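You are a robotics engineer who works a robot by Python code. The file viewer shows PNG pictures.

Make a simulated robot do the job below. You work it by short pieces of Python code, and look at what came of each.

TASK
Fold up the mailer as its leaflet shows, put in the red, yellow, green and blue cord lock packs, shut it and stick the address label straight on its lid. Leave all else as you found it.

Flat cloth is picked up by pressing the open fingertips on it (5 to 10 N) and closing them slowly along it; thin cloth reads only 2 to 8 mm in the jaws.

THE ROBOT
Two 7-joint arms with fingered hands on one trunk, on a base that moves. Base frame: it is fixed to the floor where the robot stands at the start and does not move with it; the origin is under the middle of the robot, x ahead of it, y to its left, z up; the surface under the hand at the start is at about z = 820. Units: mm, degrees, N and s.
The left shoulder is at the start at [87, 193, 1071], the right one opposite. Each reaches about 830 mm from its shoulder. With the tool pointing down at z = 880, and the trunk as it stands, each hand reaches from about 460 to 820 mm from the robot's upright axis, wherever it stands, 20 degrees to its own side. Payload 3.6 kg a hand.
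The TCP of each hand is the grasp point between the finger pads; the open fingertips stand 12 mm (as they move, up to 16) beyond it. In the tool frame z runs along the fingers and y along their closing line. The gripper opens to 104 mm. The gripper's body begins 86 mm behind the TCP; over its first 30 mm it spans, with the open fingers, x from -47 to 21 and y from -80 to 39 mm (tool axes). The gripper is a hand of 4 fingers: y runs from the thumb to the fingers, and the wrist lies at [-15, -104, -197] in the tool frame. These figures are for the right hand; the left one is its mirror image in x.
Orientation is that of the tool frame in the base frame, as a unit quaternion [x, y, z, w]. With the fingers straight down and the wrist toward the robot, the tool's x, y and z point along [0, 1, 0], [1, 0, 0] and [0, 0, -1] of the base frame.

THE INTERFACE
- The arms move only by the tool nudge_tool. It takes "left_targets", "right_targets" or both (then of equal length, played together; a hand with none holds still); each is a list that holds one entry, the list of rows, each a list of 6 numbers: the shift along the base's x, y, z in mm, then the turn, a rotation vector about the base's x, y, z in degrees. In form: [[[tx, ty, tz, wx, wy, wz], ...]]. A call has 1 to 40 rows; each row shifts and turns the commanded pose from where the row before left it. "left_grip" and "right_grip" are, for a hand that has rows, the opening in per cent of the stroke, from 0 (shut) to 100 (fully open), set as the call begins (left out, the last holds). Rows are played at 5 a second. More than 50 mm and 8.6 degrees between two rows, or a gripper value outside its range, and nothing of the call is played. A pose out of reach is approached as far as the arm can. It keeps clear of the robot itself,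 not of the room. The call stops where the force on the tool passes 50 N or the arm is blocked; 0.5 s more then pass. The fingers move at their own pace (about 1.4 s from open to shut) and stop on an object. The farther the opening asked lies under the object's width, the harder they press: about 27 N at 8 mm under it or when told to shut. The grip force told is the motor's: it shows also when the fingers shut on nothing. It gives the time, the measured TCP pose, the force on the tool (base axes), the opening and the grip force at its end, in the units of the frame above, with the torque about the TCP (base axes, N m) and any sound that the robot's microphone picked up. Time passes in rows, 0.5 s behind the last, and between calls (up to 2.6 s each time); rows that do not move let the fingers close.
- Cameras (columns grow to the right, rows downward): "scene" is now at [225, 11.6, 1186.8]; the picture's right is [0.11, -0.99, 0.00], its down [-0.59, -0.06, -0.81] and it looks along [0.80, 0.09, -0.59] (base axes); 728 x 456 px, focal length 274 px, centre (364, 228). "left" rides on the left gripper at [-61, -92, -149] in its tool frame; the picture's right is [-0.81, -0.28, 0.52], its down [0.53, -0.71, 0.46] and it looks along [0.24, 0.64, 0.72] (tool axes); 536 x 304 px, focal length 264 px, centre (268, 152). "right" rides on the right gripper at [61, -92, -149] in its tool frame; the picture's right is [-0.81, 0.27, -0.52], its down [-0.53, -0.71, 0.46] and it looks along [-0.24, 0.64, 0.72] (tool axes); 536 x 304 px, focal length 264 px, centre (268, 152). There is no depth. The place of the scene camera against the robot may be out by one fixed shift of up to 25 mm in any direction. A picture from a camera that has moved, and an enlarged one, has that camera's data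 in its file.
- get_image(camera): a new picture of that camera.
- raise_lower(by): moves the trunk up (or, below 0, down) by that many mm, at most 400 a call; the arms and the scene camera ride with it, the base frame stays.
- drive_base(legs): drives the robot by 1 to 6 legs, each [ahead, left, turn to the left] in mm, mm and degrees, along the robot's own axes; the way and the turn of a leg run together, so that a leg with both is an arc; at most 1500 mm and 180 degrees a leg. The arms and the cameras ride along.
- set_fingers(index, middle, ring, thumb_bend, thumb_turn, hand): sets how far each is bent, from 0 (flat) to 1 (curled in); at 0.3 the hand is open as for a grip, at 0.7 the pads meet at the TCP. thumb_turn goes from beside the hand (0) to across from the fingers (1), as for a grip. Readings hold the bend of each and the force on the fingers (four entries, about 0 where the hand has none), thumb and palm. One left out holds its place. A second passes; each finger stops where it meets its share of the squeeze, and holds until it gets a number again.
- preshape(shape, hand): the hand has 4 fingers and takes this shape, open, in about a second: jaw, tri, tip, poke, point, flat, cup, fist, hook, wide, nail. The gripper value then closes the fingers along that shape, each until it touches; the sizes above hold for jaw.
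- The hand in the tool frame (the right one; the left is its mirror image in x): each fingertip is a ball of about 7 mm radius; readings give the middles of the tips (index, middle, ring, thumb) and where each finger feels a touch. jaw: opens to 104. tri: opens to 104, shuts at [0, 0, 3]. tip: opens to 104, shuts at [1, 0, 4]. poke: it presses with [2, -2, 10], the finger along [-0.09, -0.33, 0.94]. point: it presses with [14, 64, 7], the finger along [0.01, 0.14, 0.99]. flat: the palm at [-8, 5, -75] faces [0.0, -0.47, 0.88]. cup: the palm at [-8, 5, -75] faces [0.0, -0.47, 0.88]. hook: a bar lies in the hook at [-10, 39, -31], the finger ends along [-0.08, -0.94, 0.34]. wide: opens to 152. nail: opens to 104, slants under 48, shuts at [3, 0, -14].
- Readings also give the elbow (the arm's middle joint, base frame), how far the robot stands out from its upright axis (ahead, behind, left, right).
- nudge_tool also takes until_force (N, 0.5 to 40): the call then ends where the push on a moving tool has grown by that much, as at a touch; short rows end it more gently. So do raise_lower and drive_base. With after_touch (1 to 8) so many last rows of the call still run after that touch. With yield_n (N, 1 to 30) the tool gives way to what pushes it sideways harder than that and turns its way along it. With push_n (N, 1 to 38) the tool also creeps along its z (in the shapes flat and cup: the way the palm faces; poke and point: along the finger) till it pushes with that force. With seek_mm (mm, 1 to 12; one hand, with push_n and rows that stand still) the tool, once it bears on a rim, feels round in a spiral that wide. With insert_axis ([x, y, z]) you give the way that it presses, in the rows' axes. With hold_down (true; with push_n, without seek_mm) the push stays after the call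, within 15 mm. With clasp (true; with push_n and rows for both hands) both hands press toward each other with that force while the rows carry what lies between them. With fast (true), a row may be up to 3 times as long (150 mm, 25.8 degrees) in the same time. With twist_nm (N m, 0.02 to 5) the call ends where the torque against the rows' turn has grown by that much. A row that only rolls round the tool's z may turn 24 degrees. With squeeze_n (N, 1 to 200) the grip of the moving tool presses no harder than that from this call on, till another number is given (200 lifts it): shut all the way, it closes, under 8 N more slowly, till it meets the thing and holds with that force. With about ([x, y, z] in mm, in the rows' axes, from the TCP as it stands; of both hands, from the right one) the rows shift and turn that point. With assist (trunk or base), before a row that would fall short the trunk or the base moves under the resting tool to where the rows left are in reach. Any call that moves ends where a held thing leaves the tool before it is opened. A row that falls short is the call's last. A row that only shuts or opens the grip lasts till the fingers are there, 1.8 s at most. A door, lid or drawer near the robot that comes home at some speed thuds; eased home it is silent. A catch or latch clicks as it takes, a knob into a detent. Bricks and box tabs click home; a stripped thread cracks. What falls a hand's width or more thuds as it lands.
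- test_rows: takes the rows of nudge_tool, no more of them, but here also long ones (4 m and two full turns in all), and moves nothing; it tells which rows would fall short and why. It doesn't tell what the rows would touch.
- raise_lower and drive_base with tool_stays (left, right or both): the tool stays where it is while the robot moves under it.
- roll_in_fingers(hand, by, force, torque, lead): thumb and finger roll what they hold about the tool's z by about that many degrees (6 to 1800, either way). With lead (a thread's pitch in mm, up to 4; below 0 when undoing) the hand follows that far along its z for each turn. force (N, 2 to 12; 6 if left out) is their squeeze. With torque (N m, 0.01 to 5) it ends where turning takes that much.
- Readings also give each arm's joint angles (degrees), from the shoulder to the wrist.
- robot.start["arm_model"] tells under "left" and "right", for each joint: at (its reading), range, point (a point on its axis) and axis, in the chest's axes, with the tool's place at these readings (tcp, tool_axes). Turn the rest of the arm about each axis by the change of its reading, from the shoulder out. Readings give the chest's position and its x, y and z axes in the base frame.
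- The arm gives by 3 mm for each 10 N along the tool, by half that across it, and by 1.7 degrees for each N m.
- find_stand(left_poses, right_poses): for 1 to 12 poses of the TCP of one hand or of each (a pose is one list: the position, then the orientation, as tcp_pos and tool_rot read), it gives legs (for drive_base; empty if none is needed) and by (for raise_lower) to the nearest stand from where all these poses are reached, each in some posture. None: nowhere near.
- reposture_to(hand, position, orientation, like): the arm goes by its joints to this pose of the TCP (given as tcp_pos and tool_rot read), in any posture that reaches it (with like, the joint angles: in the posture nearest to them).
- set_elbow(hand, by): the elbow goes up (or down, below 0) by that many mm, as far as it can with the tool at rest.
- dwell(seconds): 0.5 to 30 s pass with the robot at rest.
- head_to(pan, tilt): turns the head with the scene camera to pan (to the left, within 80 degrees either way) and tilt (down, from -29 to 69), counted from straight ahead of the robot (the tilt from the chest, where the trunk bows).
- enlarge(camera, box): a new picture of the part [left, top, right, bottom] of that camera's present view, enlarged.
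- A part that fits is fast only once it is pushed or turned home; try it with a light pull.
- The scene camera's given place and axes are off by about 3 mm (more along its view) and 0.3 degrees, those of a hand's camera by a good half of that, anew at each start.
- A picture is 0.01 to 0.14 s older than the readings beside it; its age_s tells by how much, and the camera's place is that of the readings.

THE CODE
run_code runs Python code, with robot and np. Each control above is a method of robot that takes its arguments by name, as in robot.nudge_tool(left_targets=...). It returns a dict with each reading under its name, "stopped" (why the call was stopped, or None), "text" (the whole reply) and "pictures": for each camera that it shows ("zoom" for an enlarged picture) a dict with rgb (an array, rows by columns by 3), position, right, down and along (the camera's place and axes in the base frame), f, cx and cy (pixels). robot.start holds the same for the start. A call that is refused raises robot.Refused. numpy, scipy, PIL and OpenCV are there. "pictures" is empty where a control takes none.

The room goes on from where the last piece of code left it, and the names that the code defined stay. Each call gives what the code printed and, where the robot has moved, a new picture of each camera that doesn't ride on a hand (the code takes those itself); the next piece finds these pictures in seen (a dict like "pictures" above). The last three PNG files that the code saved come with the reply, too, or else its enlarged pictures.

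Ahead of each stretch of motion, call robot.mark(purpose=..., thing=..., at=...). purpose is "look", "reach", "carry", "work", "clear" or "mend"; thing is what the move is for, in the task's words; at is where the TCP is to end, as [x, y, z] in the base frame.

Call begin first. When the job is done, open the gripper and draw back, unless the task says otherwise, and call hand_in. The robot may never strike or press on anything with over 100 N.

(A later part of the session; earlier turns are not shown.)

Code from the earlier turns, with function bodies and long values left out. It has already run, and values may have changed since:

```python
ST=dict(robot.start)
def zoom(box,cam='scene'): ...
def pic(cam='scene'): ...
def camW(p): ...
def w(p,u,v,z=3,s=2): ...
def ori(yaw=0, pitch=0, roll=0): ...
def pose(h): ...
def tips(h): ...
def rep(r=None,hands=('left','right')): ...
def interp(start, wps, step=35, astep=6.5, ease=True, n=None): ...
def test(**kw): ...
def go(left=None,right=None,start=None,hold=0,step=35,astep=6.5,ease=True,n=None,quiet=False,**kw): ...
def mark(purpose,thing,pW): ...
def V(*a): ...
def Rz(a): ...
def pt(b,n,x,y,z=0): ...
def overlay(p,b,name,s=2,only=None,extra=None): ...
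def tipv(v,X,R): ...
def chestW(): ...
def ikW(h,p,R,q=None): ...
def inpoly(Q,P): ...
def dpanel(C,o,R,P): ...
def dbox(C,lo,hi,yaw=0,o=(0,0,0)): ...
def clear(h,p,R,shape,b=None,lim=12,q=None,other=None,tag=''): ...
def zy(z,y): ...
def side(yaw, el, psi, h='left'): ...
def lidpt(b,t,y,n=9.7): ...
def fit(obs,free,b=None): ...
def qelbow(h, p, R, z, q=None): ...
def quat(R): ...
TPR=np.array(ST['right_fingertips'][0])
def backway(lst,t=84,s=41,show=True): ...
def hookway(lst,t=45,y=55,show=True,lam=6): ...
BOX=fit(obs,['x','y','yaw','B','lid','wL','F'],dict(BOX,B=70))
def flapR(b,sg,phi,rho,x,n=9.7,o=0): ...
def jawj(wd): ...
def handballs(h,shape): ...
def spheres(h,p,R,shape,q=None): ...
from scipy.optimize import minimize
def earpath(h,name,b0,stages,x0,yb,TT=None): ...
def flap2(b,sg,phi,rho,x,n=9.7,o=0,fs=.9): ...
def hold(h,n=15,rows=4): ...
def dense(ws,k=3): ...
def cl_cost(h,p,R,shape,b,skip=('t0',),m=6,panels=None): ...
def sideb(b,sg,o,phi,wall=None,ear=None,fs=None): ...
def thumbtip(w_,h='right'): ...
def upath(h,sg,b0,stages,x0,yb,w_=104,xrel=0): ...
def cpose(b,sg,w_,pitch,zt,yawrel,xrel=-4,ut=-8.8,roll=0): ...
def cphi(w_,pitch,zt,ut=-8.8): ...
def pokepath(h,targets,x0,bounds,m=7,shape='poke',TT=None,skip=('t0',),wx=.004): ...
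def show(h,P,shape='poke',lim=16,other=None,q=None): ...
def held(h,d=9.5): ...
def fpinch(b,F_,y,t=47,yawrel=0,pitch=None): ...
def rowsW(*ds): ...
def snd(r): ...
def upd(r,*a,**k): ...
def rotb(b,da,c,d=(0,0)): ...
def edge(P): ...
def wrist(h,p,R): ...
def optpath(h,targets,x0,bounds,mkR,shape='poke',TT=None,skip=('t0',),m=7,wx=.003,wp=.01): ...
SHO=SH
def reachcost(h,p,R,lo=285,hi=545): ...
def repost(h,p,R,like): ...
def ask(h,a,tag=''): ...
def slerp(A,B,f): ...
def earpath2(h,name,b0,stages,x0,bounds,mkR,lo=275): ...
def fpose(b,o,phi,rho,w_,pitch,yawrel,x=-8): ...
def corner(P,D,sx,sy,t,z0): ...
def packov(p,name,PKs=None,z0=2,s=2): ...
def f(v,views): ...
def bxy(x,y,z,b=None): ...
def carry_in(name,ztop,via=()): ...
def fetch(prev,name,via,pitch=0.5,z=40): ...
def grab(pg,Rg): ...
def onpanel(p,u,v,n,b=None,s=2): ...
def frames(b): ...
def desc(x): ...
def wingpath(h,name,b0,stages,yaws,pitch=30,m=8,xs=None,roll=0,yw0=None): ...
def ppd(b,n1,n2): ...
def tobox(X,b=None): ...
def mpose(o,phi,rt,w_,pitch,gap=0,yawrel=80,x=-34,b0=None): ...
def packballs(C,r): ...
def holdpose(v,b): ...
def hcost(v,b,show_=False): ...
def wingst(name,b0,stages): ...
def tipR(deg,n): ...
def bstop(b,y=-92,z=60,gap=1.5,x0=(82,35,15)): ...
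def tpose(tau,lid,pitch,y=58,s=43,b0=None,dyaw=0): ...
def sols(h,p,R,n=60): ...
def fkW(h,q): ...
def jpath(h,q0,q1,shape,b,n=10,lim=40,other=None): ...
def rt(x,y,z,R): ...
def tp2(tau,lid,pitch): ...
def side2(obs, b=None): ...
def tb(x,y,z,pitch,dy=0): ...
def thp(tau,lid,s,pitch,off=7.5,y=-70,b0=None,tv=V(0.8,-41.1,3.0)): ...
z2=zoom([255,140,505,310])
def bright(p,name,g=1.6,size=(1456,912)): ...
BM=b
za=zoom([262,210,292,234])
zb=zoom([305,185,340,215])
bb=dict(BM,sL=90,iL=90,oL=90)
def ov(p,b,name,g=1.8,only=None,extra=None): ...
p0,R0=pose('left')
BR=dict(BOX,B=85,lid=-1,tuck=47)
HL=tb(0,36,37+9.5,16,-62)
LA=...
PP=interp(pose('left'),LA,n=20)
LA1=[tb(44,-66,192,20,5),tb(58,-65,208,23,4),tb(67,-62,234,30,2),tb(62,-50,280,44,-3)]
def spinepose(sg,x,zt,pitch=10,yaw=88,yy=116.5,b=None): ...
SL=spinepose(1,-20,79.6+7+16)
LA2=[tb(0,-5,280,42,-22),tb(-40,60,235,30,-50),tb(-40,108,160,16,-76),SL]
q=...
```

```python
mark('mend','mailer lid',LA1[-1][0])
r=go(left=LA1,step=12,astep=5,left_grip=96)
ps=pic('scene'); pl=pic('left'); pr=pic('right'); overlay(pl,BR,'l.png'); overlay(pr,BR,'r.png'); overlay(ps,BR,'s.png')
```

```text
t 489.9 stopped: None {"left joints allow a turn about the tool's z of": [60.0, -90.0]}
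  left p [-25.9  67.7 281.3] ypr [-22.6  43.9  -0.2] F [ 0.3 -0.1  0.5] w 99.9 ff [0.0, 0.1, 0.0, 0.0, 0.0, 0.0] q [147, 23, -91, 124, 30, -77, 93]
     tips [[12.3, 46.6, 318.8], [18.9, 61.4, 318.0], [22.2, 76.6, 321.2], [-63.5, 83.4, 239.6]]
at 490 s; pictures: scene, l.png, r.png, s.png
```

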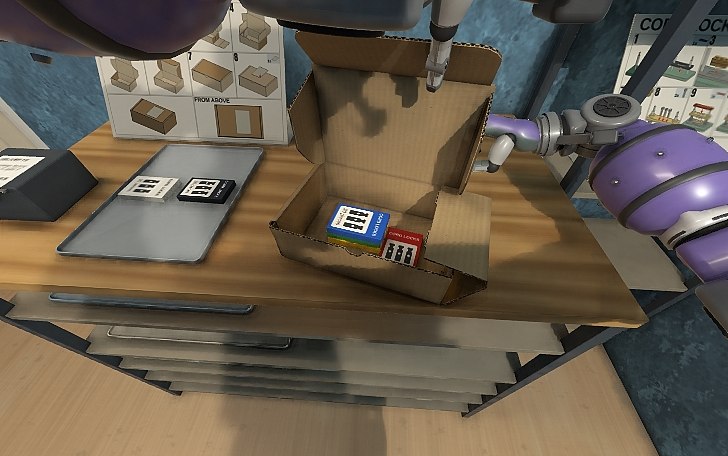

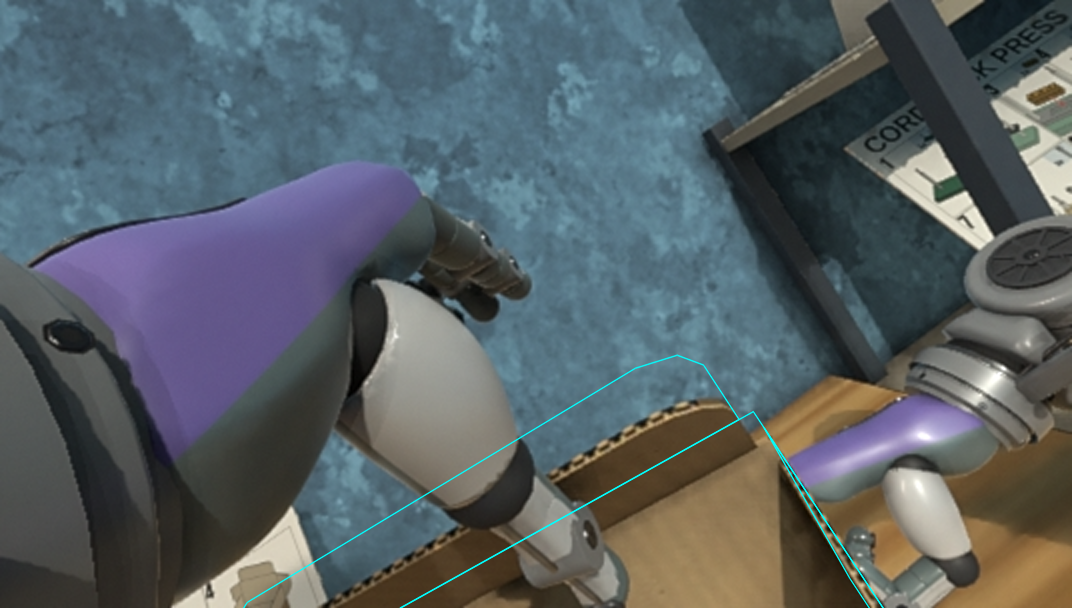

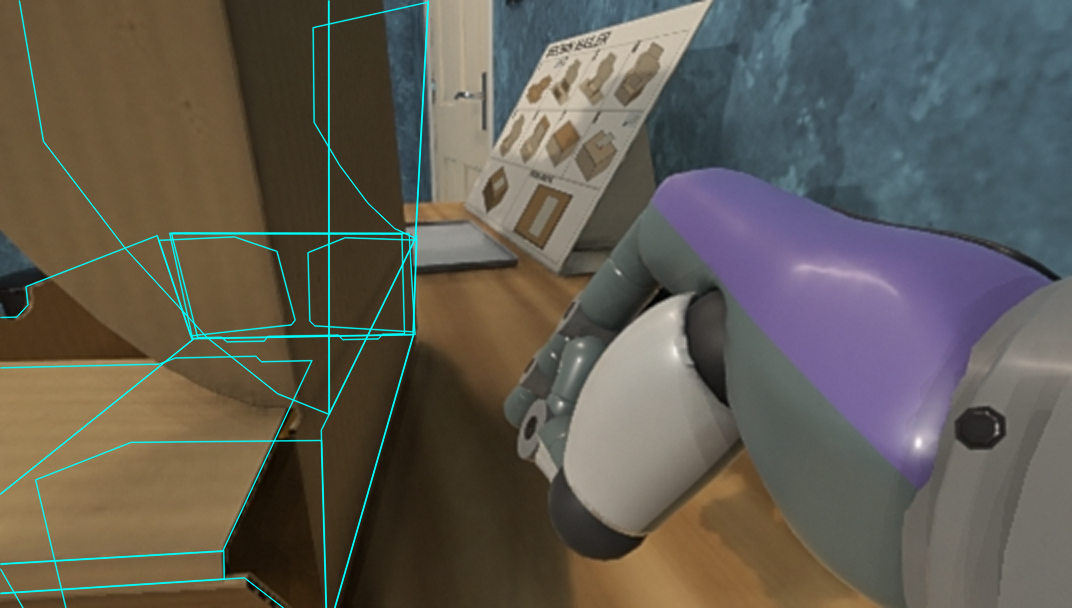

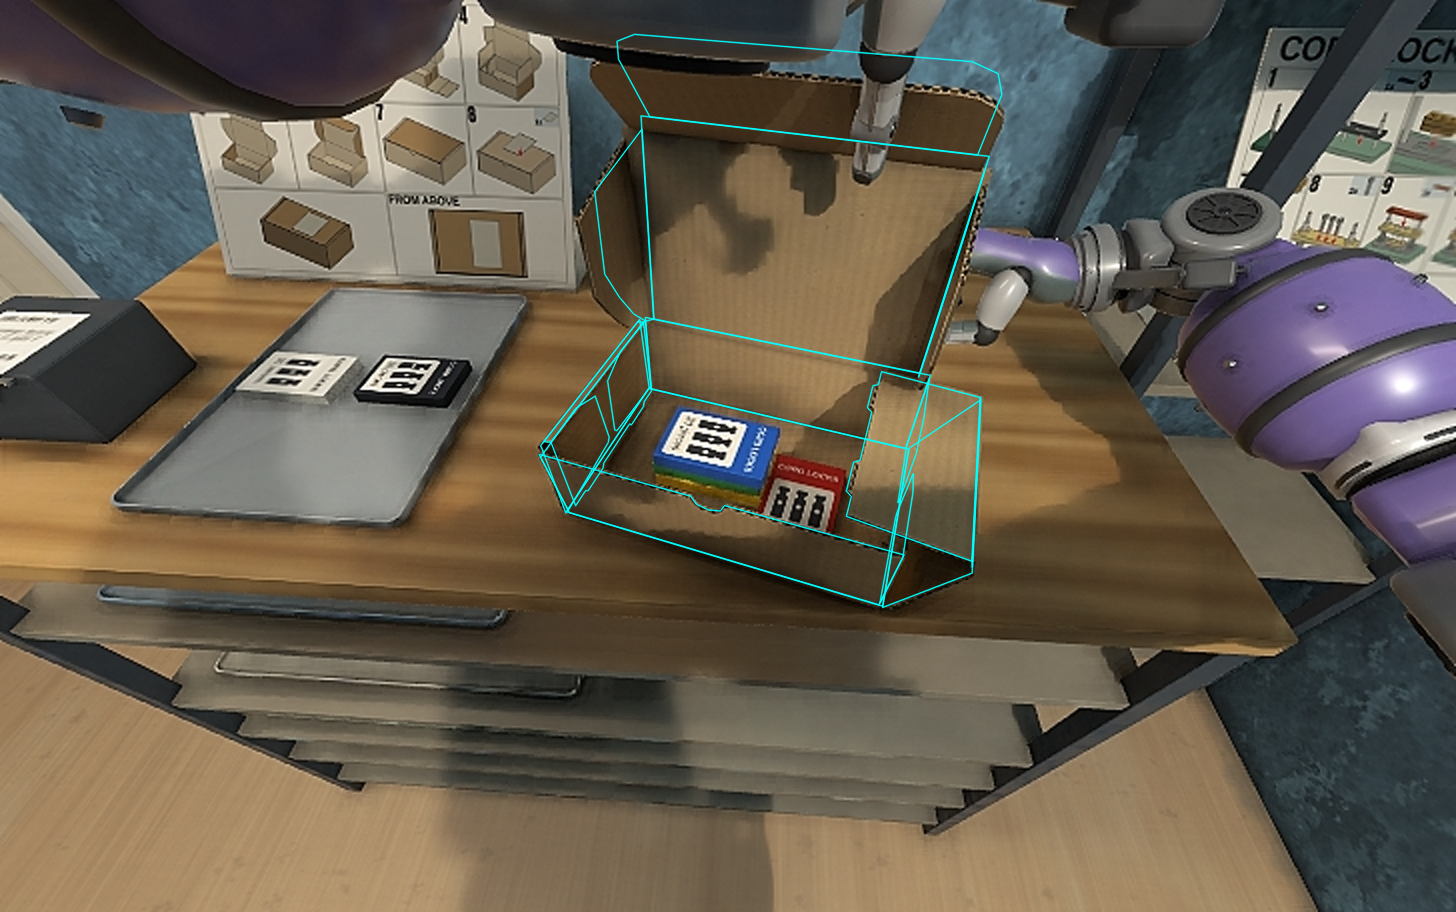

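```python
obs=[(ps,627,133,'lid',150,110.6),(ps,993,173,'lid',150,-110.6),(ps,579,222,'wL',119,65.5),(ps,594,296,'wL',66,65.5),(pl,772,437,'lid',150,-110.6),(pr,292,408,'lid',0,-110.6),(pr,226,0,'lid',108,-110.6)][:6]
b=fit(obs,['B','lid'],dict(BOX)); 
T=side2([(ps,800,73),(ps,930,85),(pl,400,567),(pl,620,436)]); H=side2([(ps,700,140),(ps,930,164),(pl,640,506),(pl,740,453)]); print(T,H)
BOX.update(B=91,lid=2.5,tuck=48)
print(tobox(pt(BOX,'tuck',70.5,0)),tobox(pt(BOX,'tuck',0,0)))
SL=spinepose(1,-44,79.6+7+14,yaw=84)
LA2=[tb(10,-25,290,44,-14),tb(-42,20,270,38,-34),tb(-66,75,215,26,-58),tb(-62,114,150,15,-77),SL]
q=None
for i,(p,R) in enumerate(interp(pose('left'),LA2+[spinepose(1,-44,86.6,yaw=84)],n=16)): q=clear('left',p,R,max(0,100-15*i),BOX,lim=22,q=q,tag=str(np.round(tobox(p))))
test(left=LA2,step=30,astep=7)
overlay(ps,BOX,'s.png'); overlay(pl,BOX,'l.png')
```

```text
{'B': 92.4, 'lid': -1.4} res mm [6.2, 2.8, 1.7, 1.0, 0.6, 2.2]
(array([  9.2, 277.6]), array([ 0. , -0. , -0.4,  0.4])) (array([ 81.3, 221.6]), array([-1.1,  1.1,  0.2, -0.2]))
[ 10.7   0.  269.4] [ 65.9   0.  225.6]
[ 47. -44. 284.] l p [-37, 80, 284] q [147, 27, -90, 127, 31, -74, 91]  th/tuck:13 t3/tuck:14
[ 18. -29. 289.] l p [-59, 103, 289] q [147, 36, -88, 133, 33, -66, 88]  
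[ -2. -15. 286.] l p [-72, 123, 286] q [147, 44, -88, 136, 37, -55, 82]  
[-17.  -1. 280.] l p [-83, 141, 280] q [148, 51, -89, 136, 44, -44, 74]  t1/tuck:21 t0/tuck:22
[-33.  12. 273.] l p [-93, 159, 273] q [151, 57, -93, 136, 55, -34, 61]  t2/tuck:17 t1/tuck:19
[-44.  26. 264.] l p [-99, 176, 264] q [155, 61, -100, 134, 73, -25, 42]  t2/tuck:20
[-50.  39. 251.] l p [-100, 190, 251] q [157, 63, -104, 130, 99, -22, 13]  
[-56.  52. 238.] l p [-101, 204, 238] q [151, 64, -99, 126, 118, -28, -11]  
[-61.  64. 226.] l p [-102, 218, 226] q [145, 65, -94, 122, 128, -35, -26]  
[-66.  77. 211.] l p [-102, 232, 211] q [142, 64, -92, 117, 135, -43, -36]  
[-65.  88. 193.] l p [-97, 242, 193] q [139, 62, -91, 113, 138, -49, -44]  
[-63. 100. 174.] l p [-92, 252, 174] q [137, 60, -91, 108, 139, -56, -51]  
[-62. 111. 155.] l p [-87, 262, 155] q [135, 57, -92, 103, 140, -62, -57]  
[-59. 119. 126.] l p [-81, 268, 126] q [133, 54, -93, 99, 138, -66, -63]  f2/wL:22
[-56. 123. 101.] l p [-77, 271, 101] q [131, 52, -94, 97, 137, -68, -67]  t1/sL:11 t0/sL:11 t3/sL:12 palm/wL:12 t3/oL:14 t1/iL:14 t0/iL:14 t1/oL:15 t2/sL:15 t0/oL:16 t3/iL:16 t1/eFL:17 t3/eFL:17 t0/eFL:18 t2/iL:18 t2/oL:19 f2/wL:19
[-56. 123.  89.] l p [-77, 271, 89] q [130, 52, -95, 97, 136, -67, -68]  t1/sL:-1 t0/sL:-1 t3/sL:2 t1/iL:2 t0/iL:2 t3/oL:3 t1/oL:4 t2/sL:4 t1/eFL:5 t0/oL:5 t3/eFL:6 t2/iL:6 t0/eFL:7 t2/oL:7 t3/iL:8 t2/eFL:11 palm/wL:12 f1/sL:17 f0/sL:17 t0/F:19 f1/iL:19 f0/iL:19 f2/wL:19 f2/sL:20 f2/iL:22
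every row is in reach
left fingertips at the last pose, as now bent (base frame): [[363.0, -359.0, 929.0], [378.0, -366.0, 928.0], [393.0, -372.0, 932.0], [412.0, -257.0, 910.0]]
at 490 s; pictures: scene, s.png, l.png
```

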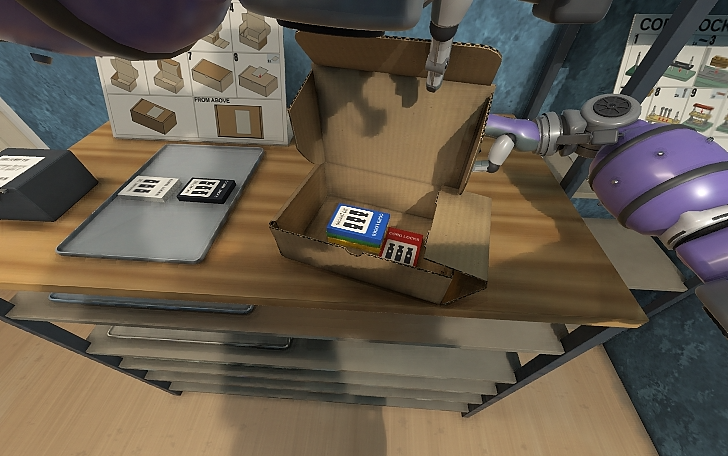

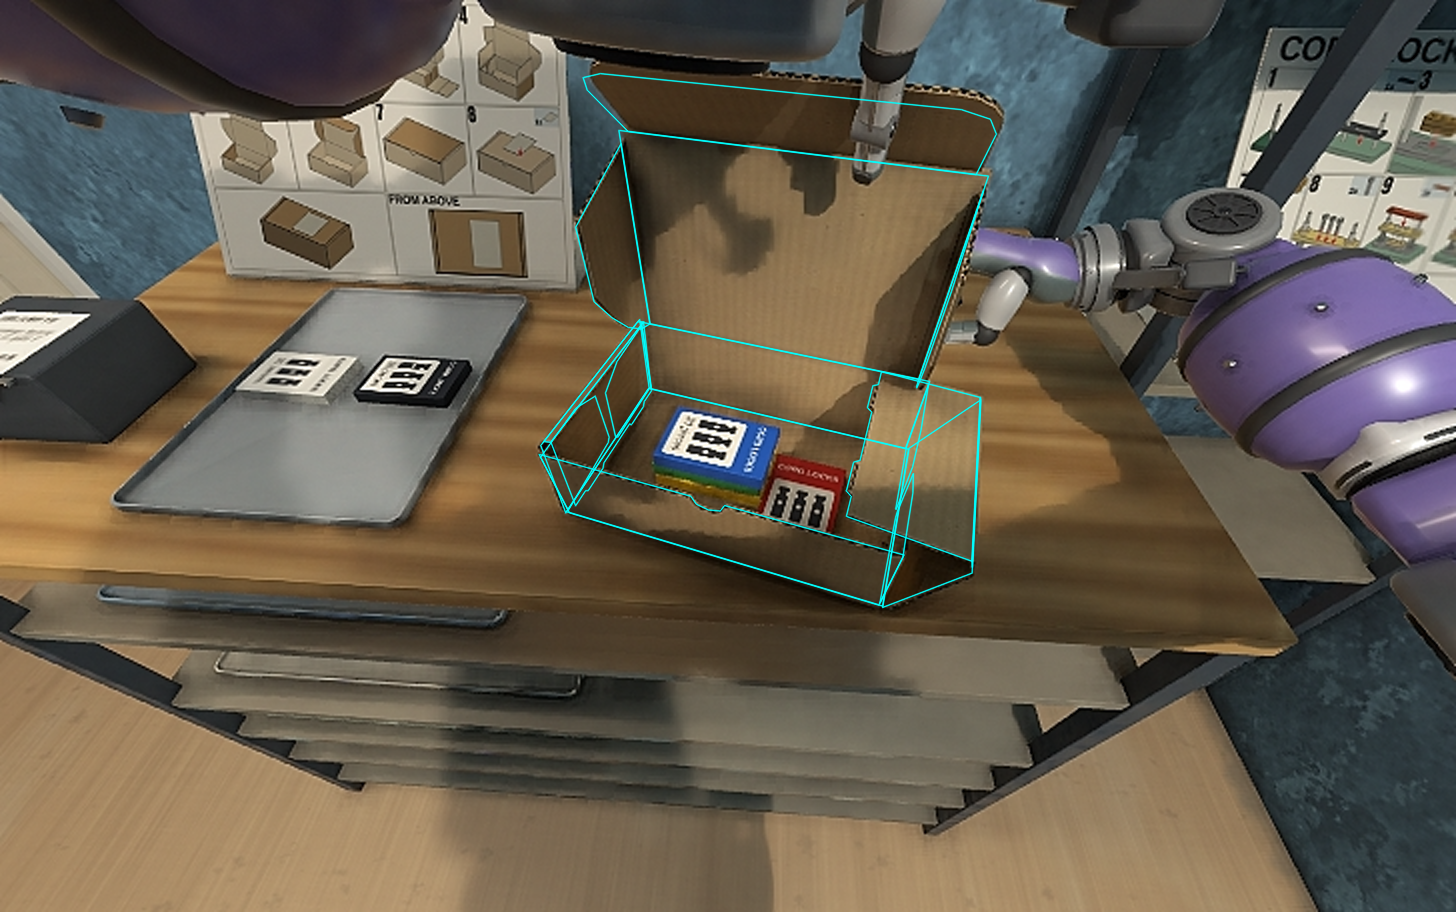

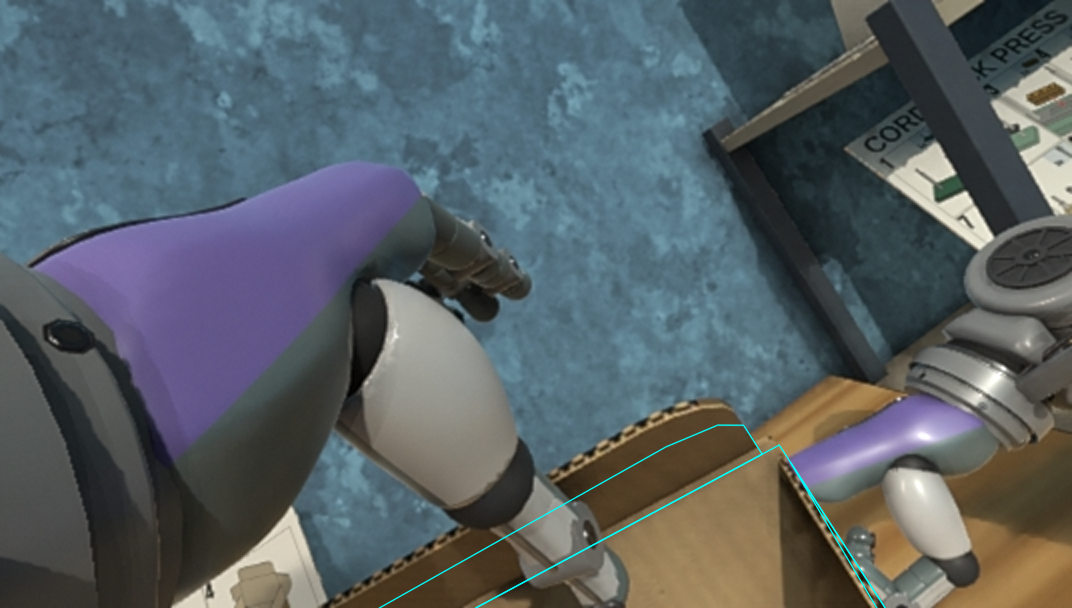

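```python
BOX.update(B=91,lid=1.5,tuck=43)
def packd(C,r,dy=0):
    L=np.array([tobox(c) for c in C]); out={}
    for n,lo,hi in (('pile',(-29,-20+dy,0),(31,69+dy,37)),('red',(-63,-76+dy,0),(25,-19+dy,14.2))):
        out[n]=np.linalg.norm(np.maximum(0,np.maximum(np.array(lo)-L,L-np.array(hi))),axis=1)-r
    return out
def rp(v): return tipv(TPR,bxy(v[0],v[1],14.2+6.5),ori(BOX['yaw']+v[2],v[3],v[4]))
def rcost(v):
    p,R=rp(v); C,r,n=handballs('right','poke'); C=p+C@R.T; n=np.array(n); d=packd(C,r)
    return cl_cost('right',p,R,'poke',BOX,m=13)+reachcost('right',p,R)+(np.maximum(0,7-d['pile'])**2).sum()+.01*(v[2]-22)**2+.02*(v[3]-16)**2+.01*v[4]**2+.01*(v[0]+10)**2+.01*(v[1]+42)**2
s=minimize(rcost,[-10,-40,20,15,0],method='L-BFGS-B',bounds=[(-25,8),(-60,-30),(-10,70),(0,35),(-20,20)],options=dict(eps=.2)); print(np.round(s.x,1),s.fun); RP=rp(s.x); RV=s.x
qh=clear('right',*RP,'poke',BOX,lim=25,q=V(80,41,-56,126,15,-78,52)); print(np.linalg.norm(wrist('right',*RP)-SHO['right']))
def rtb(x,y,z,yaw,pi,ro): return tipv(TPR,bxy(x,y,z),ori(BOX['yaw']+yaw,pi,ro))
print(tobox(tips('right')[0]))
RA=[rtb(110,-150,85,80,33,33),rtb(50,-195,112,68,30,26),rtb(-35,-165,122,50,24,14),rtb(-45,-85,120,34,19,4),rtb(-28,RV[1]-2,75,*RV[2:]),(RP[0]+V(0,0,14),RP[1])]
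q=None; othL=spheres('left',*SL,3,V(131,52,-94,97,137,-68,-67))[:2]
for p,R in interp(pose('right'),RA,n=20): q=clear('right',p,R,'poke',BOX,lim=16,q=q,other=othL)
```

```text
[ -3.2 -41.5  19.8   9.   -9.9] 2.4722438246622214
 r p [-84, 97, 24] q [93, 30, -70, 133, 22, -113, 70]  t0/base:12 th/F:13 t2/iR:13 t0/table:14 th/iR:15 f2/iR:18
295.74676763170874
[137.5 -83.3  62.2]
 r p [28, -2, 67] q [87, 43, -39, 67, 126, -73, -40]  
 r p [9, -22, 76] q [82, 49, -36, 75, 128, -69, -37]  
 r p [-10, -42, 85] q [78, 55, -34, 82, 130, -66, -35]  
 r p [-35, -52, 94] q [72, 64, -31, 93, 131, -59, -33]  
 r p [-61, -60, 104] q [64, 73, -26, 103, 134, -50, -32]  
 r p [-86, -65, 113] q [52, 85, -21, 112, 142, -40, -37]  
 r p [-104, -51, 116] q [48, 96, -22, 123, 148, -26, -39]  
 r p [-123, -36, 119] q [48, 105, -25, 132, 150, -13, -39]  
 r p [-141, -21, 122] q [45, 115, -24, 141, 150, -1, -35]  
 r p [-154, -4, 124] q [37, 120, -16, 142, 143, 1, -23] IKERR 23 
 r p [-149, 18, 123] q [25, 135, -5, 142, 139, 10, -7] IKERR 37 
 r p [-144, 41, 123] q [21, 145, 4, 142, 162, 14, -18] IKERR 46 f1/wR:12
 r p [-139, 64, 123] q [17, 145, 6, 142, 162, 18, -18] IKERR 59 f2/wR:11
 r p [-133, 76, 115] q [13, 145, 8, 142, 162, 22, -19] IKERR 73 f2/wR:12
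 r p [-126, 84, 104] q [9, 145, 8, 142, 162, 26, -20] IKERR 87 t0/iR:15 palm/wR:15
 r p [-118, 92, 94] q [5, 145, 9, 142, 162, 30, -21] IKERR 103 t0/iR:16
 r p [-111, 100, 83] q [1, 145, 10, 142, 162, 35, -23] IKERR 121 
 r p [-100, 102, 65] q [-6, 145, 11, 142, 162, 43, -26] IKERR 125 
 r p [-89, 99, 46] q [-13, 145, 14, 142, 162, 52, -30] IKERR 121 f2/iR:15
 r p [-84, 97, 38] q [-17, 145, 15, 142, 162, 57, -32] IKERR 119 f2/iR:14 t2/iR:15
at 490 s; pictures: none, as the robot has not moved
```

```python
def mp(o,phi,rt_,w_,pitch,gap=0,x=-54,yr=88):
    b=dict(BOX); s_=min((phi-23.5)/2+4,79); b.update(oR=o,sR=s_,iR=phi-s_)
    X=pt(b,'oR',x,-rt_,-7.6-gap); return tipv(V(0,-(w_/2+7),2.3),X,ori(b['yaw']+yr,pitch,0)),b
RPRE=tb(-54,-205,118,37,86)
RA=[rtb(112,-150,82,84,33,32),rtb(55,-205,108,84,34,20),RPRE]
q=None
for p,R in interp(pose('right'),RA,n=8): q=clear('right',p,R,'poke',BOX,lim=25,q=q)
q=clear('right',*RPRE,104,BOX,lim=45,q=q)
for a in [(61,114,52,62,40,14),(61,114,52,62,39,1),(70,112,53,62,31,0),(80,112,54,62,22,0),(89.5,112,55,62,13,0),(89.5,122,55,52,6,0),(89.5,150,41,34,8,0),(89.5,168,30,19,7,0)]:
    (p,R),b=mp(*a); q=clear('right',p,R,a[3],b,lim=12,q=q,tag=str(a)); C,r_,n=handballs('right',a[3]); print('      red',round(packd(p+C@R.T,r_)['red'].min()))
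test(left=LA2,right=RA,step=30,astep=7)
```

```text
r p [24, -7, 68] q [86, 44, -39, 67, 127, -74, -40]  
 r p [-2, -36, 79] q [82, 51, -36, 76, 129, -72, -39]  
 r p [-34, -56, 92] q [75, 59, -31, 86, 132, -68, -41]  t0/sR:20 t0/iR:20 t0/oR:22
 r p [-69, -72, 105] q [66, 69, -25, 96, 137, -64, -46]  
 r p [-106, -68, 111] q [50, 80, -15, 107, 147, -54, -57]  
 r p [-144, -54, 115] q [98, 95, -73, 119, 162, -43, -76]  
 r p [-173, -43, 117] q [109, 100, -84, 127, 162, -40, -82]  
 r p [-186, -38, 118] q [110, 103, -86, 131, 162, -38, -85]  
 r p [-186, -38, 118] q [110, 103, -86, 131, 162, -38, -85]  
(61, 114, 52, 62, 40, 14) r p [-162, 25, 63] q [34, 87, -20, 130, 162, -26, -94]  t1/iR:-3 t0/iR:-3 t2/iR:1 t1/eFR:8 t0/eFR:9 t2/eFR:11 t3/oR:11
      red 69
(61, 114, 52, 62, 39, 1) r p [-158, 36, 68] q [41, 84, -24, 131, 149, -25, -80]  t3/oR:-2 t0/iR:1 t1/iR:2 t2/iR:5 th/oR:6 th/sR:8 t3/sR:11
      red 70
(70, 112, 53, 62, 31, 0) r p [-155, 46, 70] q [61, 80, -37, 133, 119, -29, -47]  t3/oR:-3 t1/iR:2 t0/iR:2 t2/iR:5 th/oR:6 th/sR:7 t3/sR:10
      red 66
(80, 112, 54, 62, 22, 0) r p [-151, 57, 70] q [73, 73, -42, 134, 99, -41, -22]  t3/oR:-3 t1/iR:4 t0/iR:4 th/oR:6 th/sR:7 t2/iR:7 t3/eFR:9 t3/sR:9
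      red 59
(89.5, 112, 55, 62, 13, 0) r p [-147, 67, 67] q [83, 65, -45, 134, 89, -56, -10]  t3/oR:-3 t3/eFR:1 t1/iR:5 t0/iR:5 th/oR:6 th/sR:7 t2/iR:8 th/eFR:9 t3/sR:9
      red 51
(89.5, 122, 55, 52, 6, 0) r p [-148, 64, 62] q [88, 61, -48, 133, 87, -65, -5]  t3/oR:-3 t3/eFR:1 t1/iR:2 t0/iR:3 th/oR:5 t2/iR:5 th/sR:6 th/eFR:8 t3/sR:8
      red 41
(89.5, 150, 41, 34, 8, 0) r p [-152, 55, 48] q [83, 65, -47, 133, 87, -59, -9]  t3/oR:-3 t3/eFR:0 t1/iR:4 t2/iR:5 t0/iR:5 th/oR:7 th/eFR:10
      red 27
(89.5, 168, 30, 19, 7, 0) r p [-154, 48, 36] q [81, 66, -48, 133, 87, -59, -11]  t3/oR:-3 t3/eFR:0 t1/iR:0 t2/iR:0 t0/iR:1 th/oR:8 f1/iR:10 f0/iR:10 th/eFR:11 f2/iR:11
      red 21
every row is in reach
left fingertips at the last pose, as now bent (base frame): [[363.0, -359.0, 929.0], [378.0, -366.0, 928.0], [393.0, -372.0, 932.0], [412.0, -257.0, 910.0]]
right fingertips at the last pose, as now bent (base frame): [[234.0, -597.0, 935.0], [225.0, -631.0, 972.0], [234.0, -646.0, 977.0], [214.0, -620.0, 968.0]]
at 490 s; pictures: scene
```

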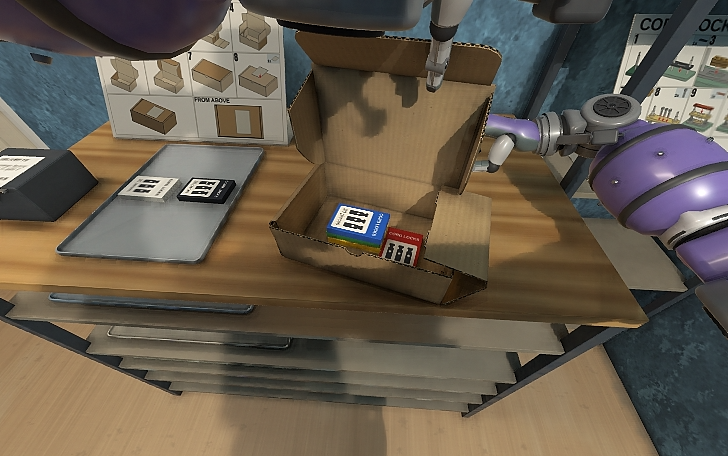

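```python
hd=Rz(-10.1+9)@V(1,0,0)
RPRE=tb(-54,-205,118,34,84)
RA=[rtb(112,-150,82,84,33,32),rtb(65,-200,106,84,33,18),(RPRE[0]+45*hd,RPRE[1])]
LM=tb(-92,118,150,17,-74)
LA2=[tb(10,-25,296,44,-14),tb(-44,20,278,38,-34),tb(-62,80,222,26,-58),(LM[0]+45*hd,LM[1])]
q=None
for i,(p,R) in enumerate(interp(pose('left'),LA2,n=14)): q=clear('left',p,R,max(0,100-15*i),BOX,lim=22,q=q,tag=str(np.round(tobox(p))))
rr=test(left=LA2,right=RA,step=32,astep=7)
if 'every row' in rr['text']:
    mark('mend','mailer right side wall',RPRE[0])
    r=go(left=LA2,right=RA,step=32,astep=7,left_grip=0,squeeze_n=200)
    r=upd(robot.drive_base(legs=[[-45,0,0]])); rep(r); print(r['robot x, y, heading'])
    r=upd(robot.preshape(shape='jaw',hand='right'))
    for h in SHO: SHO[h]=ikW(h,*pose(h))[2][1]
    ps=pic('scene'); pl=pic('left'); pr=pic('right'); overlay(pl,BOX,'l.png'); overlay(pr,BOX,'r.png'); overlay(ps,BOX,'s.png')
```

```text
[ 47. -44. 285.] l p [-37, 79, 285] q [147, 27, -90, 127, 31, -74, 91]  th/tuck:21 t3/tuck:22
[ 19. -30. 293.] l p [-58, 102, 293] q [148, 36, -88, 133, 34, -66, 87]  
[ -1. -16. 292.] l p [-72, 122, 292] q [148, 44, -87, 135, 38, -56, 82]  
[-17.  -3. 287.] l p [-83, 140, 287] q [149, 50, -88, 136, 45, -46, 74]  
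[-32.  10. 282.] l p [-93, 157, 282] q [151, 57, -91, 136, 55, -36, 62]  
[-45.  24. 275.] l p [-100, 174, 275] q [155, 61, -97, 134, 72, -27, 44]  
[-49.  37. 262.] l p [-100, 189, 262] q [156, 63, -101, 130, 95, -24, 17]  
[-53.  51. 249.] l p [-99, 203, 249] q [151, 64, -97, 126, 115, -28, -7]  
[-57.  65. 236.] l p [-98, 217, 236] q [145, 65, -93, 121, 127, -35, -23]  
[-62.  79. 223.] l p [-97, 231, 223] q [141, 64, -90, 117, 134, -43, -34]  
[-58.  96. 200.] l p [-88, 246, 200] q [138, 63, -89, 111, 137, -50, -44]  
[-54. 113. 176.] l p [-79, 261, 176] q [135, 60, -89, 105, 139, -57, -52]  f2/wL:20 t2/wL:22
[-51. 126. 158.] l p [-71, 273, 158] q [133, 58, -90, 101, 140, -62, -58]  f2/wL:16 t2/wL:21
[-49. 132. 150.] l p [-68, 278, 150] q [132, 57, -90, 98, 140, -64, -60]  f2/wL:14 t2/wL:22
every row is in reach
left fingertips at the last pose, as now bent (base frame): [[383.0, -357.0, 982.0], [399.0, -361.0, 981.0], [415.0, -363.0, 985.0], [413.0, -251.0, 950.0]]
right fingertips at the last pose, as now bent (base frame): [[278.0, -605.0, 935.0], [269.0, -637.0, 974.0], [278.0, -652.0, 979.0], [259.0, -625.0, 970.0]]
t 492.9 stopped: None {"left joints allow a turn about the tool's z of": [130.0, -240.0], "right joints allow a turn about the tool's z of": [50.0, -170.0]}
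  left p [-66.1 278.7 145.9] ypr [-94.   17.2   0.1] F [ 0.5 -0.4 -0.8] w 18.6 ff [0.1, 0.0, 0.0, 0.0, 0.0, 0.1] q [126, 57, -83, 98, 137, -66, -58]
     tips [[-72.5, 266.5, 145.9], [-56.0, 263.3, 146.1], [-40.2, 264.0, 149.5], [-65.2, 296.4, 136.4]]
  right p [-137.6  -42.4  117. ] ypr [64.1 34.   0.2] F [-0.3 -0.5 -0.2] w 0.0 ff [0.1, 0.0, 0.0, 0.0, 0.0, 0.1] q [61, 98, -37, 124, 165, -35, -84]
     tips [[-138.5, -38.8, 114.9], [-141.8, -72.6, 153.5], [-131.0, -86.1, 158.2], [-153.6, -62.4, 148.7]]
t 494.5 stopped: None {}
  left p [-110.7  280.3  147.1] ypr [-93.9  17.1   0.2] F [ 0.7  0.4 -0.7] w 0.1 ff [0.1, 0.0, 0.1, 0.0, 0.1, 0.1] q [127, 57, -83, 98, 137, -66, -58]
     tips [[-117.8, 275.4, 144.5], [-101.9, 278.6, 145.1], [-84.1, 274.7, 148.0], [-111.0, 281.1, 145.1]]
  right p [-181.7  -41.9  117.2] ypr [64.2 34.   0.3] F [-0.1 -0.2  0.2] w 0.0 ff [0.0, 0.0, 0.1, 0.0, 0.0, 0.1] q [62, 98, -37, 124, 165, -35, -84]
     tips [[-182.6, -38.3, 115.2], [-185.9, -72.2, 153.6], [-175.0, -85.6, 158.3], [-197.6, -62.0, 148.9]]
[-145.2, -329.2, -9.8]
at 496 s; pictures: scene, l.png, r.png, s.png
```

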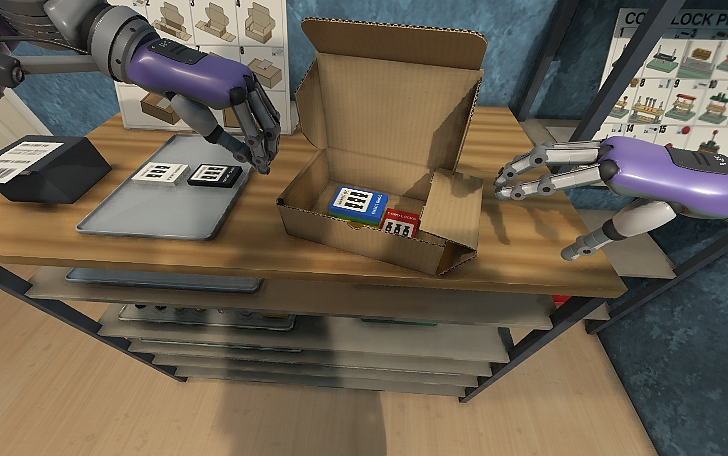

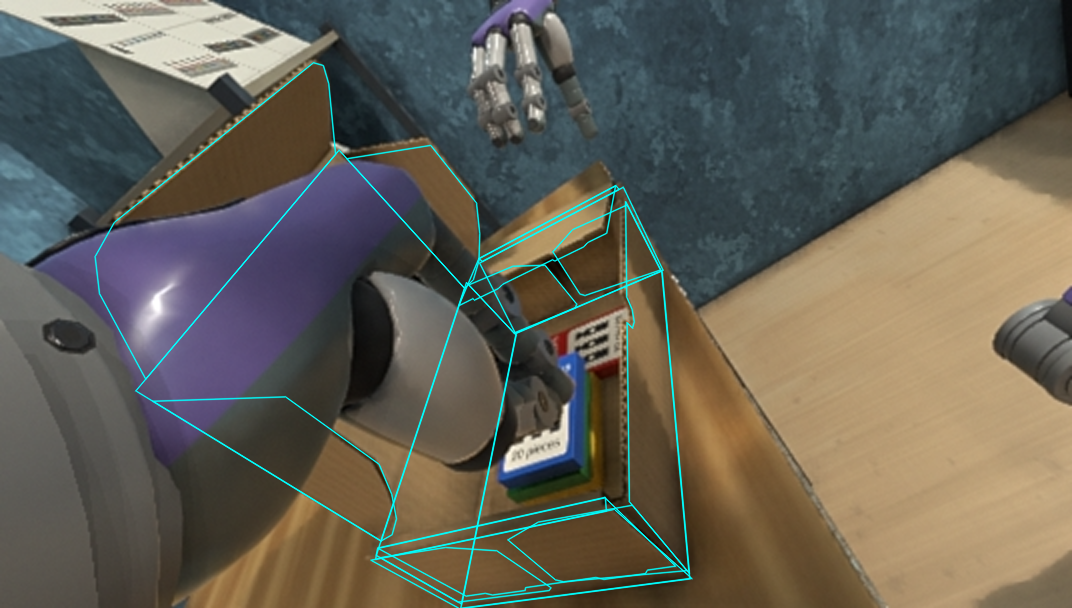

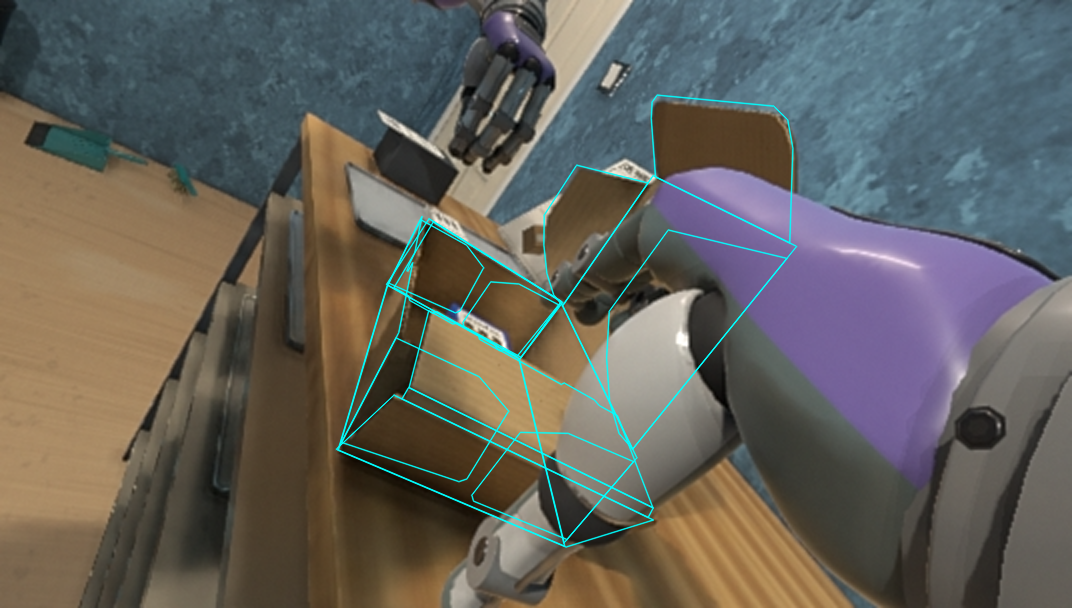

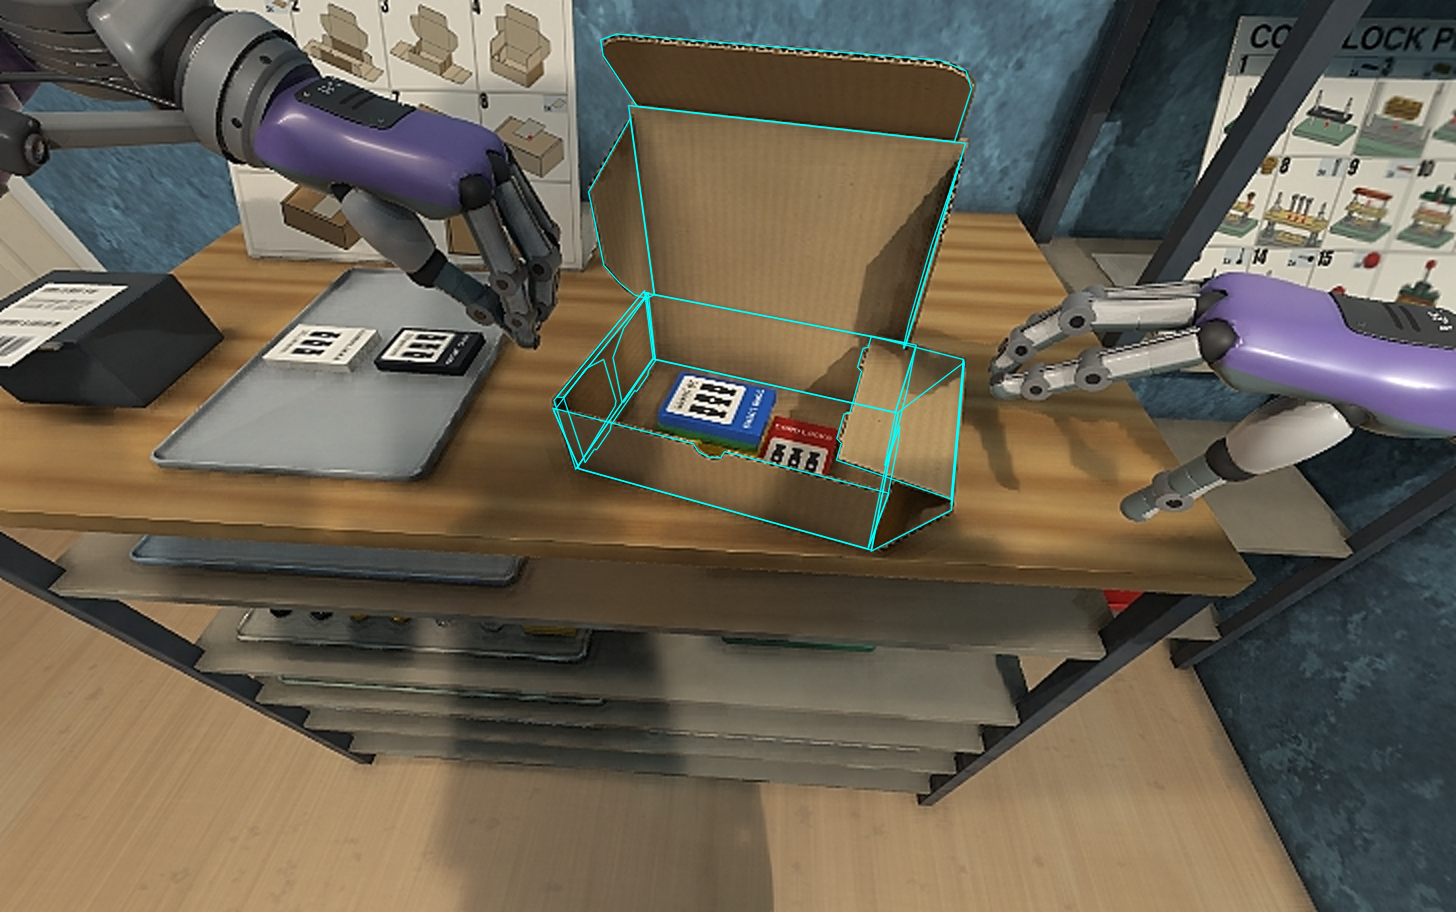

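```python
print(ST['left_fingertips'],SHO)
TI=np.array(ST['left_fingertips'][0])
def spL(zt,x=-58,yy=115.8,pitch=11,yaw=88): return tipv(TI,bxy(x,yy,zt),ori(BOX['yaw']-yaw,pitch,0))
SL=spL(79.6+7+12)
clear('left',*spL(86.6),3,BOX,lim=20)
M0=mp(61,114,54,64,33,12,yr=86)[0]; M0=(M0[0]+V(0,0,12),M0[1])
q=None
for p,R in interp(pose('right'),[M0],n=4): q=clear('right',p,R,70,BOX,lim=14,q=q)
q=clear('right',*M0,64,BOX,lim=14,q=q)
for a in [(61,114,55,64,35,1),(70,112,55,64,29,0),(80,112,55,64,21,0),(89.5,112,55,64,13,0)]:
    (p,R),b=mp(*a,yr=86); q=clear('right',p,R,a[3],b,lim=8,q=q,tag=str(a))
rr=test(left=[SL],right=[M0],step=22,astep=6)
if 'every row' in rr['text']:
    mark('mend','mailer right side wall',M0[0])
    r=go(left=[SL],right=[(M0[0]+V(-6,-18,18),M0[1]),M0],step=20,astep=6,right_grip=64/1.04)
    pl=pic('left'); pr=pic('right'); overlay(pl,BOX,'l.png',extra=tips('left')); overlay(pr,BOX,'r.png'); z=zoom([255,150,375,240]); overlay(z,BOX,'z.png',extra=tips('left'))
```

```text
[[-6.7, 4.4, 4.1], [8.9, 0.5, 2.3], [26.9, 3.9, 0.4], [-0.3, -1.3, 1.7]] {'left': array([-512.4,  361.4,  247.4]), 'right': array([-517.8,  -23.8,  247.4])}
 l p [-73, 268, 90] q [123, 43, -85, 80, 134, -78, -74]  t1/sL:1 t0/sL:1 t3/sL:2 t3/oL:3 t1/iL:3 t0/iL:3 t2/sL:4 t3/eFL:6 t1/eFL:7 t1/oL:7 t0/oL:7 t2/iL:7 t0/eFL:8 t3/iL:8 t2/oL:9 palm/wL:10 t2/eFL:14 f1/sL:19 f0/sL:19 f2/wL:19
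 r p [-178, -28, 109] q [60, 95, -35, 125, 159, -33, -79]  
 r p [-169, -1, 92] q [57, 86, -30, 125, 141, -32, -64]  
 r p [-163, 19, 80] q [61, 79, -33, 125, 129, -33, -55]  t3/oR:12 t1/iR:13 t0/iR:13 t3/sR:14
 r p [-160, 29, 74] q [63, 77, -35, 125, 124, -33, -51]  t1/iR:6 t0/iR:6 t3/oR:7 t2/iR:10 t3/sR:11 th/oR:13 th/sR:13
 r p [-160, 29, 74] q [63, 77, -35, 125, 124, -33, -51]  t3/oR:4 t1/iR:5 t0/iR:5 t2/iR:8 t3/sR:9 th/sR:11 th/oR:12
(61, 114, 55, 64, 35, 1) r p [-157, 37, 70] q [61, 75, -35, 125, 125, -31, -54]  t3/oR:-2 t1/iR:1 t0/iR:1 th/oR:4 t2/iR:4 th/sR:5 t3/sR:8
(70, 112, 55, 64, 29, 0) r p [-153, 47, 71] q [73, 73, -43, 126, 110, -36, -37]  t3/oR:-3 t1/iR:2 t0/iR:2 th/oR:5 th/sR:5 t2/iR:6 t3/sR:8
(80, 112, 55, 64, 21, 0) r p [-149, 57, 70] q [82, 67, -48, 126, 98, -45, -21]  t3/oR:-3 t1/iR:4 th/oR:5 t0/iR:5 th/sR:6 t2/iR:8
(89.5, 112, 55, 64, 13, 0) r p [-145, 68, 67] q [90, 61, -51, 125, 90, -56, -12]  t3/oR:-3 t3/eFR:1 th/oR:6 t1/iR:6 t0/iR:6 th/sR:7
every row is in reach
left fingertips at the last pose, as now bent (base frame): [[385.0, -316.0, 918.0], [399.0, -320.0, 919.0], [414.0, -330.0, 922.0], [392.0, -313.0, 920.0]]
right fingertips at the last pose, as now bent (base frame): [[290.0, -492.0, 920.0], [306.0, -498.0, 922.0], [318.0, -509.0, 926.0], [242.0, -577.0, 860.0]]
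t 497.4 stopped: None {"left joints allow a turn about the tool's z of": [100.0, -250.0], "right joints allow a turn about the tool's z of": [10.0, -180.0]}
  left p [-72.2 266.3  99.5] ypr [-107.9   10.9   -0.2] F [-0.3  0.9 -0.7] w 0.1 ff [0.0, 0.1, 0.0, 0.0, 0.0, 0.1] q [124, 42, -84, 80, 134, -79, -72]
     tips [[-80.2, 263.5, 96.3], [-64.1, 262.7, 97.3], [-47.8, 254.3, 99.7], [-72.2, 267.3, 97.6]]
  right p [-162.5   28.3   74.1] ypr [66.2 33.   0.2] F [ 0.  -0.1 -0.5] w 63.3 ff [0.1, 0.1, 0.0, 0.0, 0.1, 0.1] q [62, 77, -36, 126, 124, -32, -52]
     tips [[-154.5, 63.8, 92.6], [-138.4, 55.2, 92.7], [-124.9, 47.2, 94.7], [-175.7, -0.5, 50.0]]
at 497 s; pictures: scene, l.png, r.png, z.png
```

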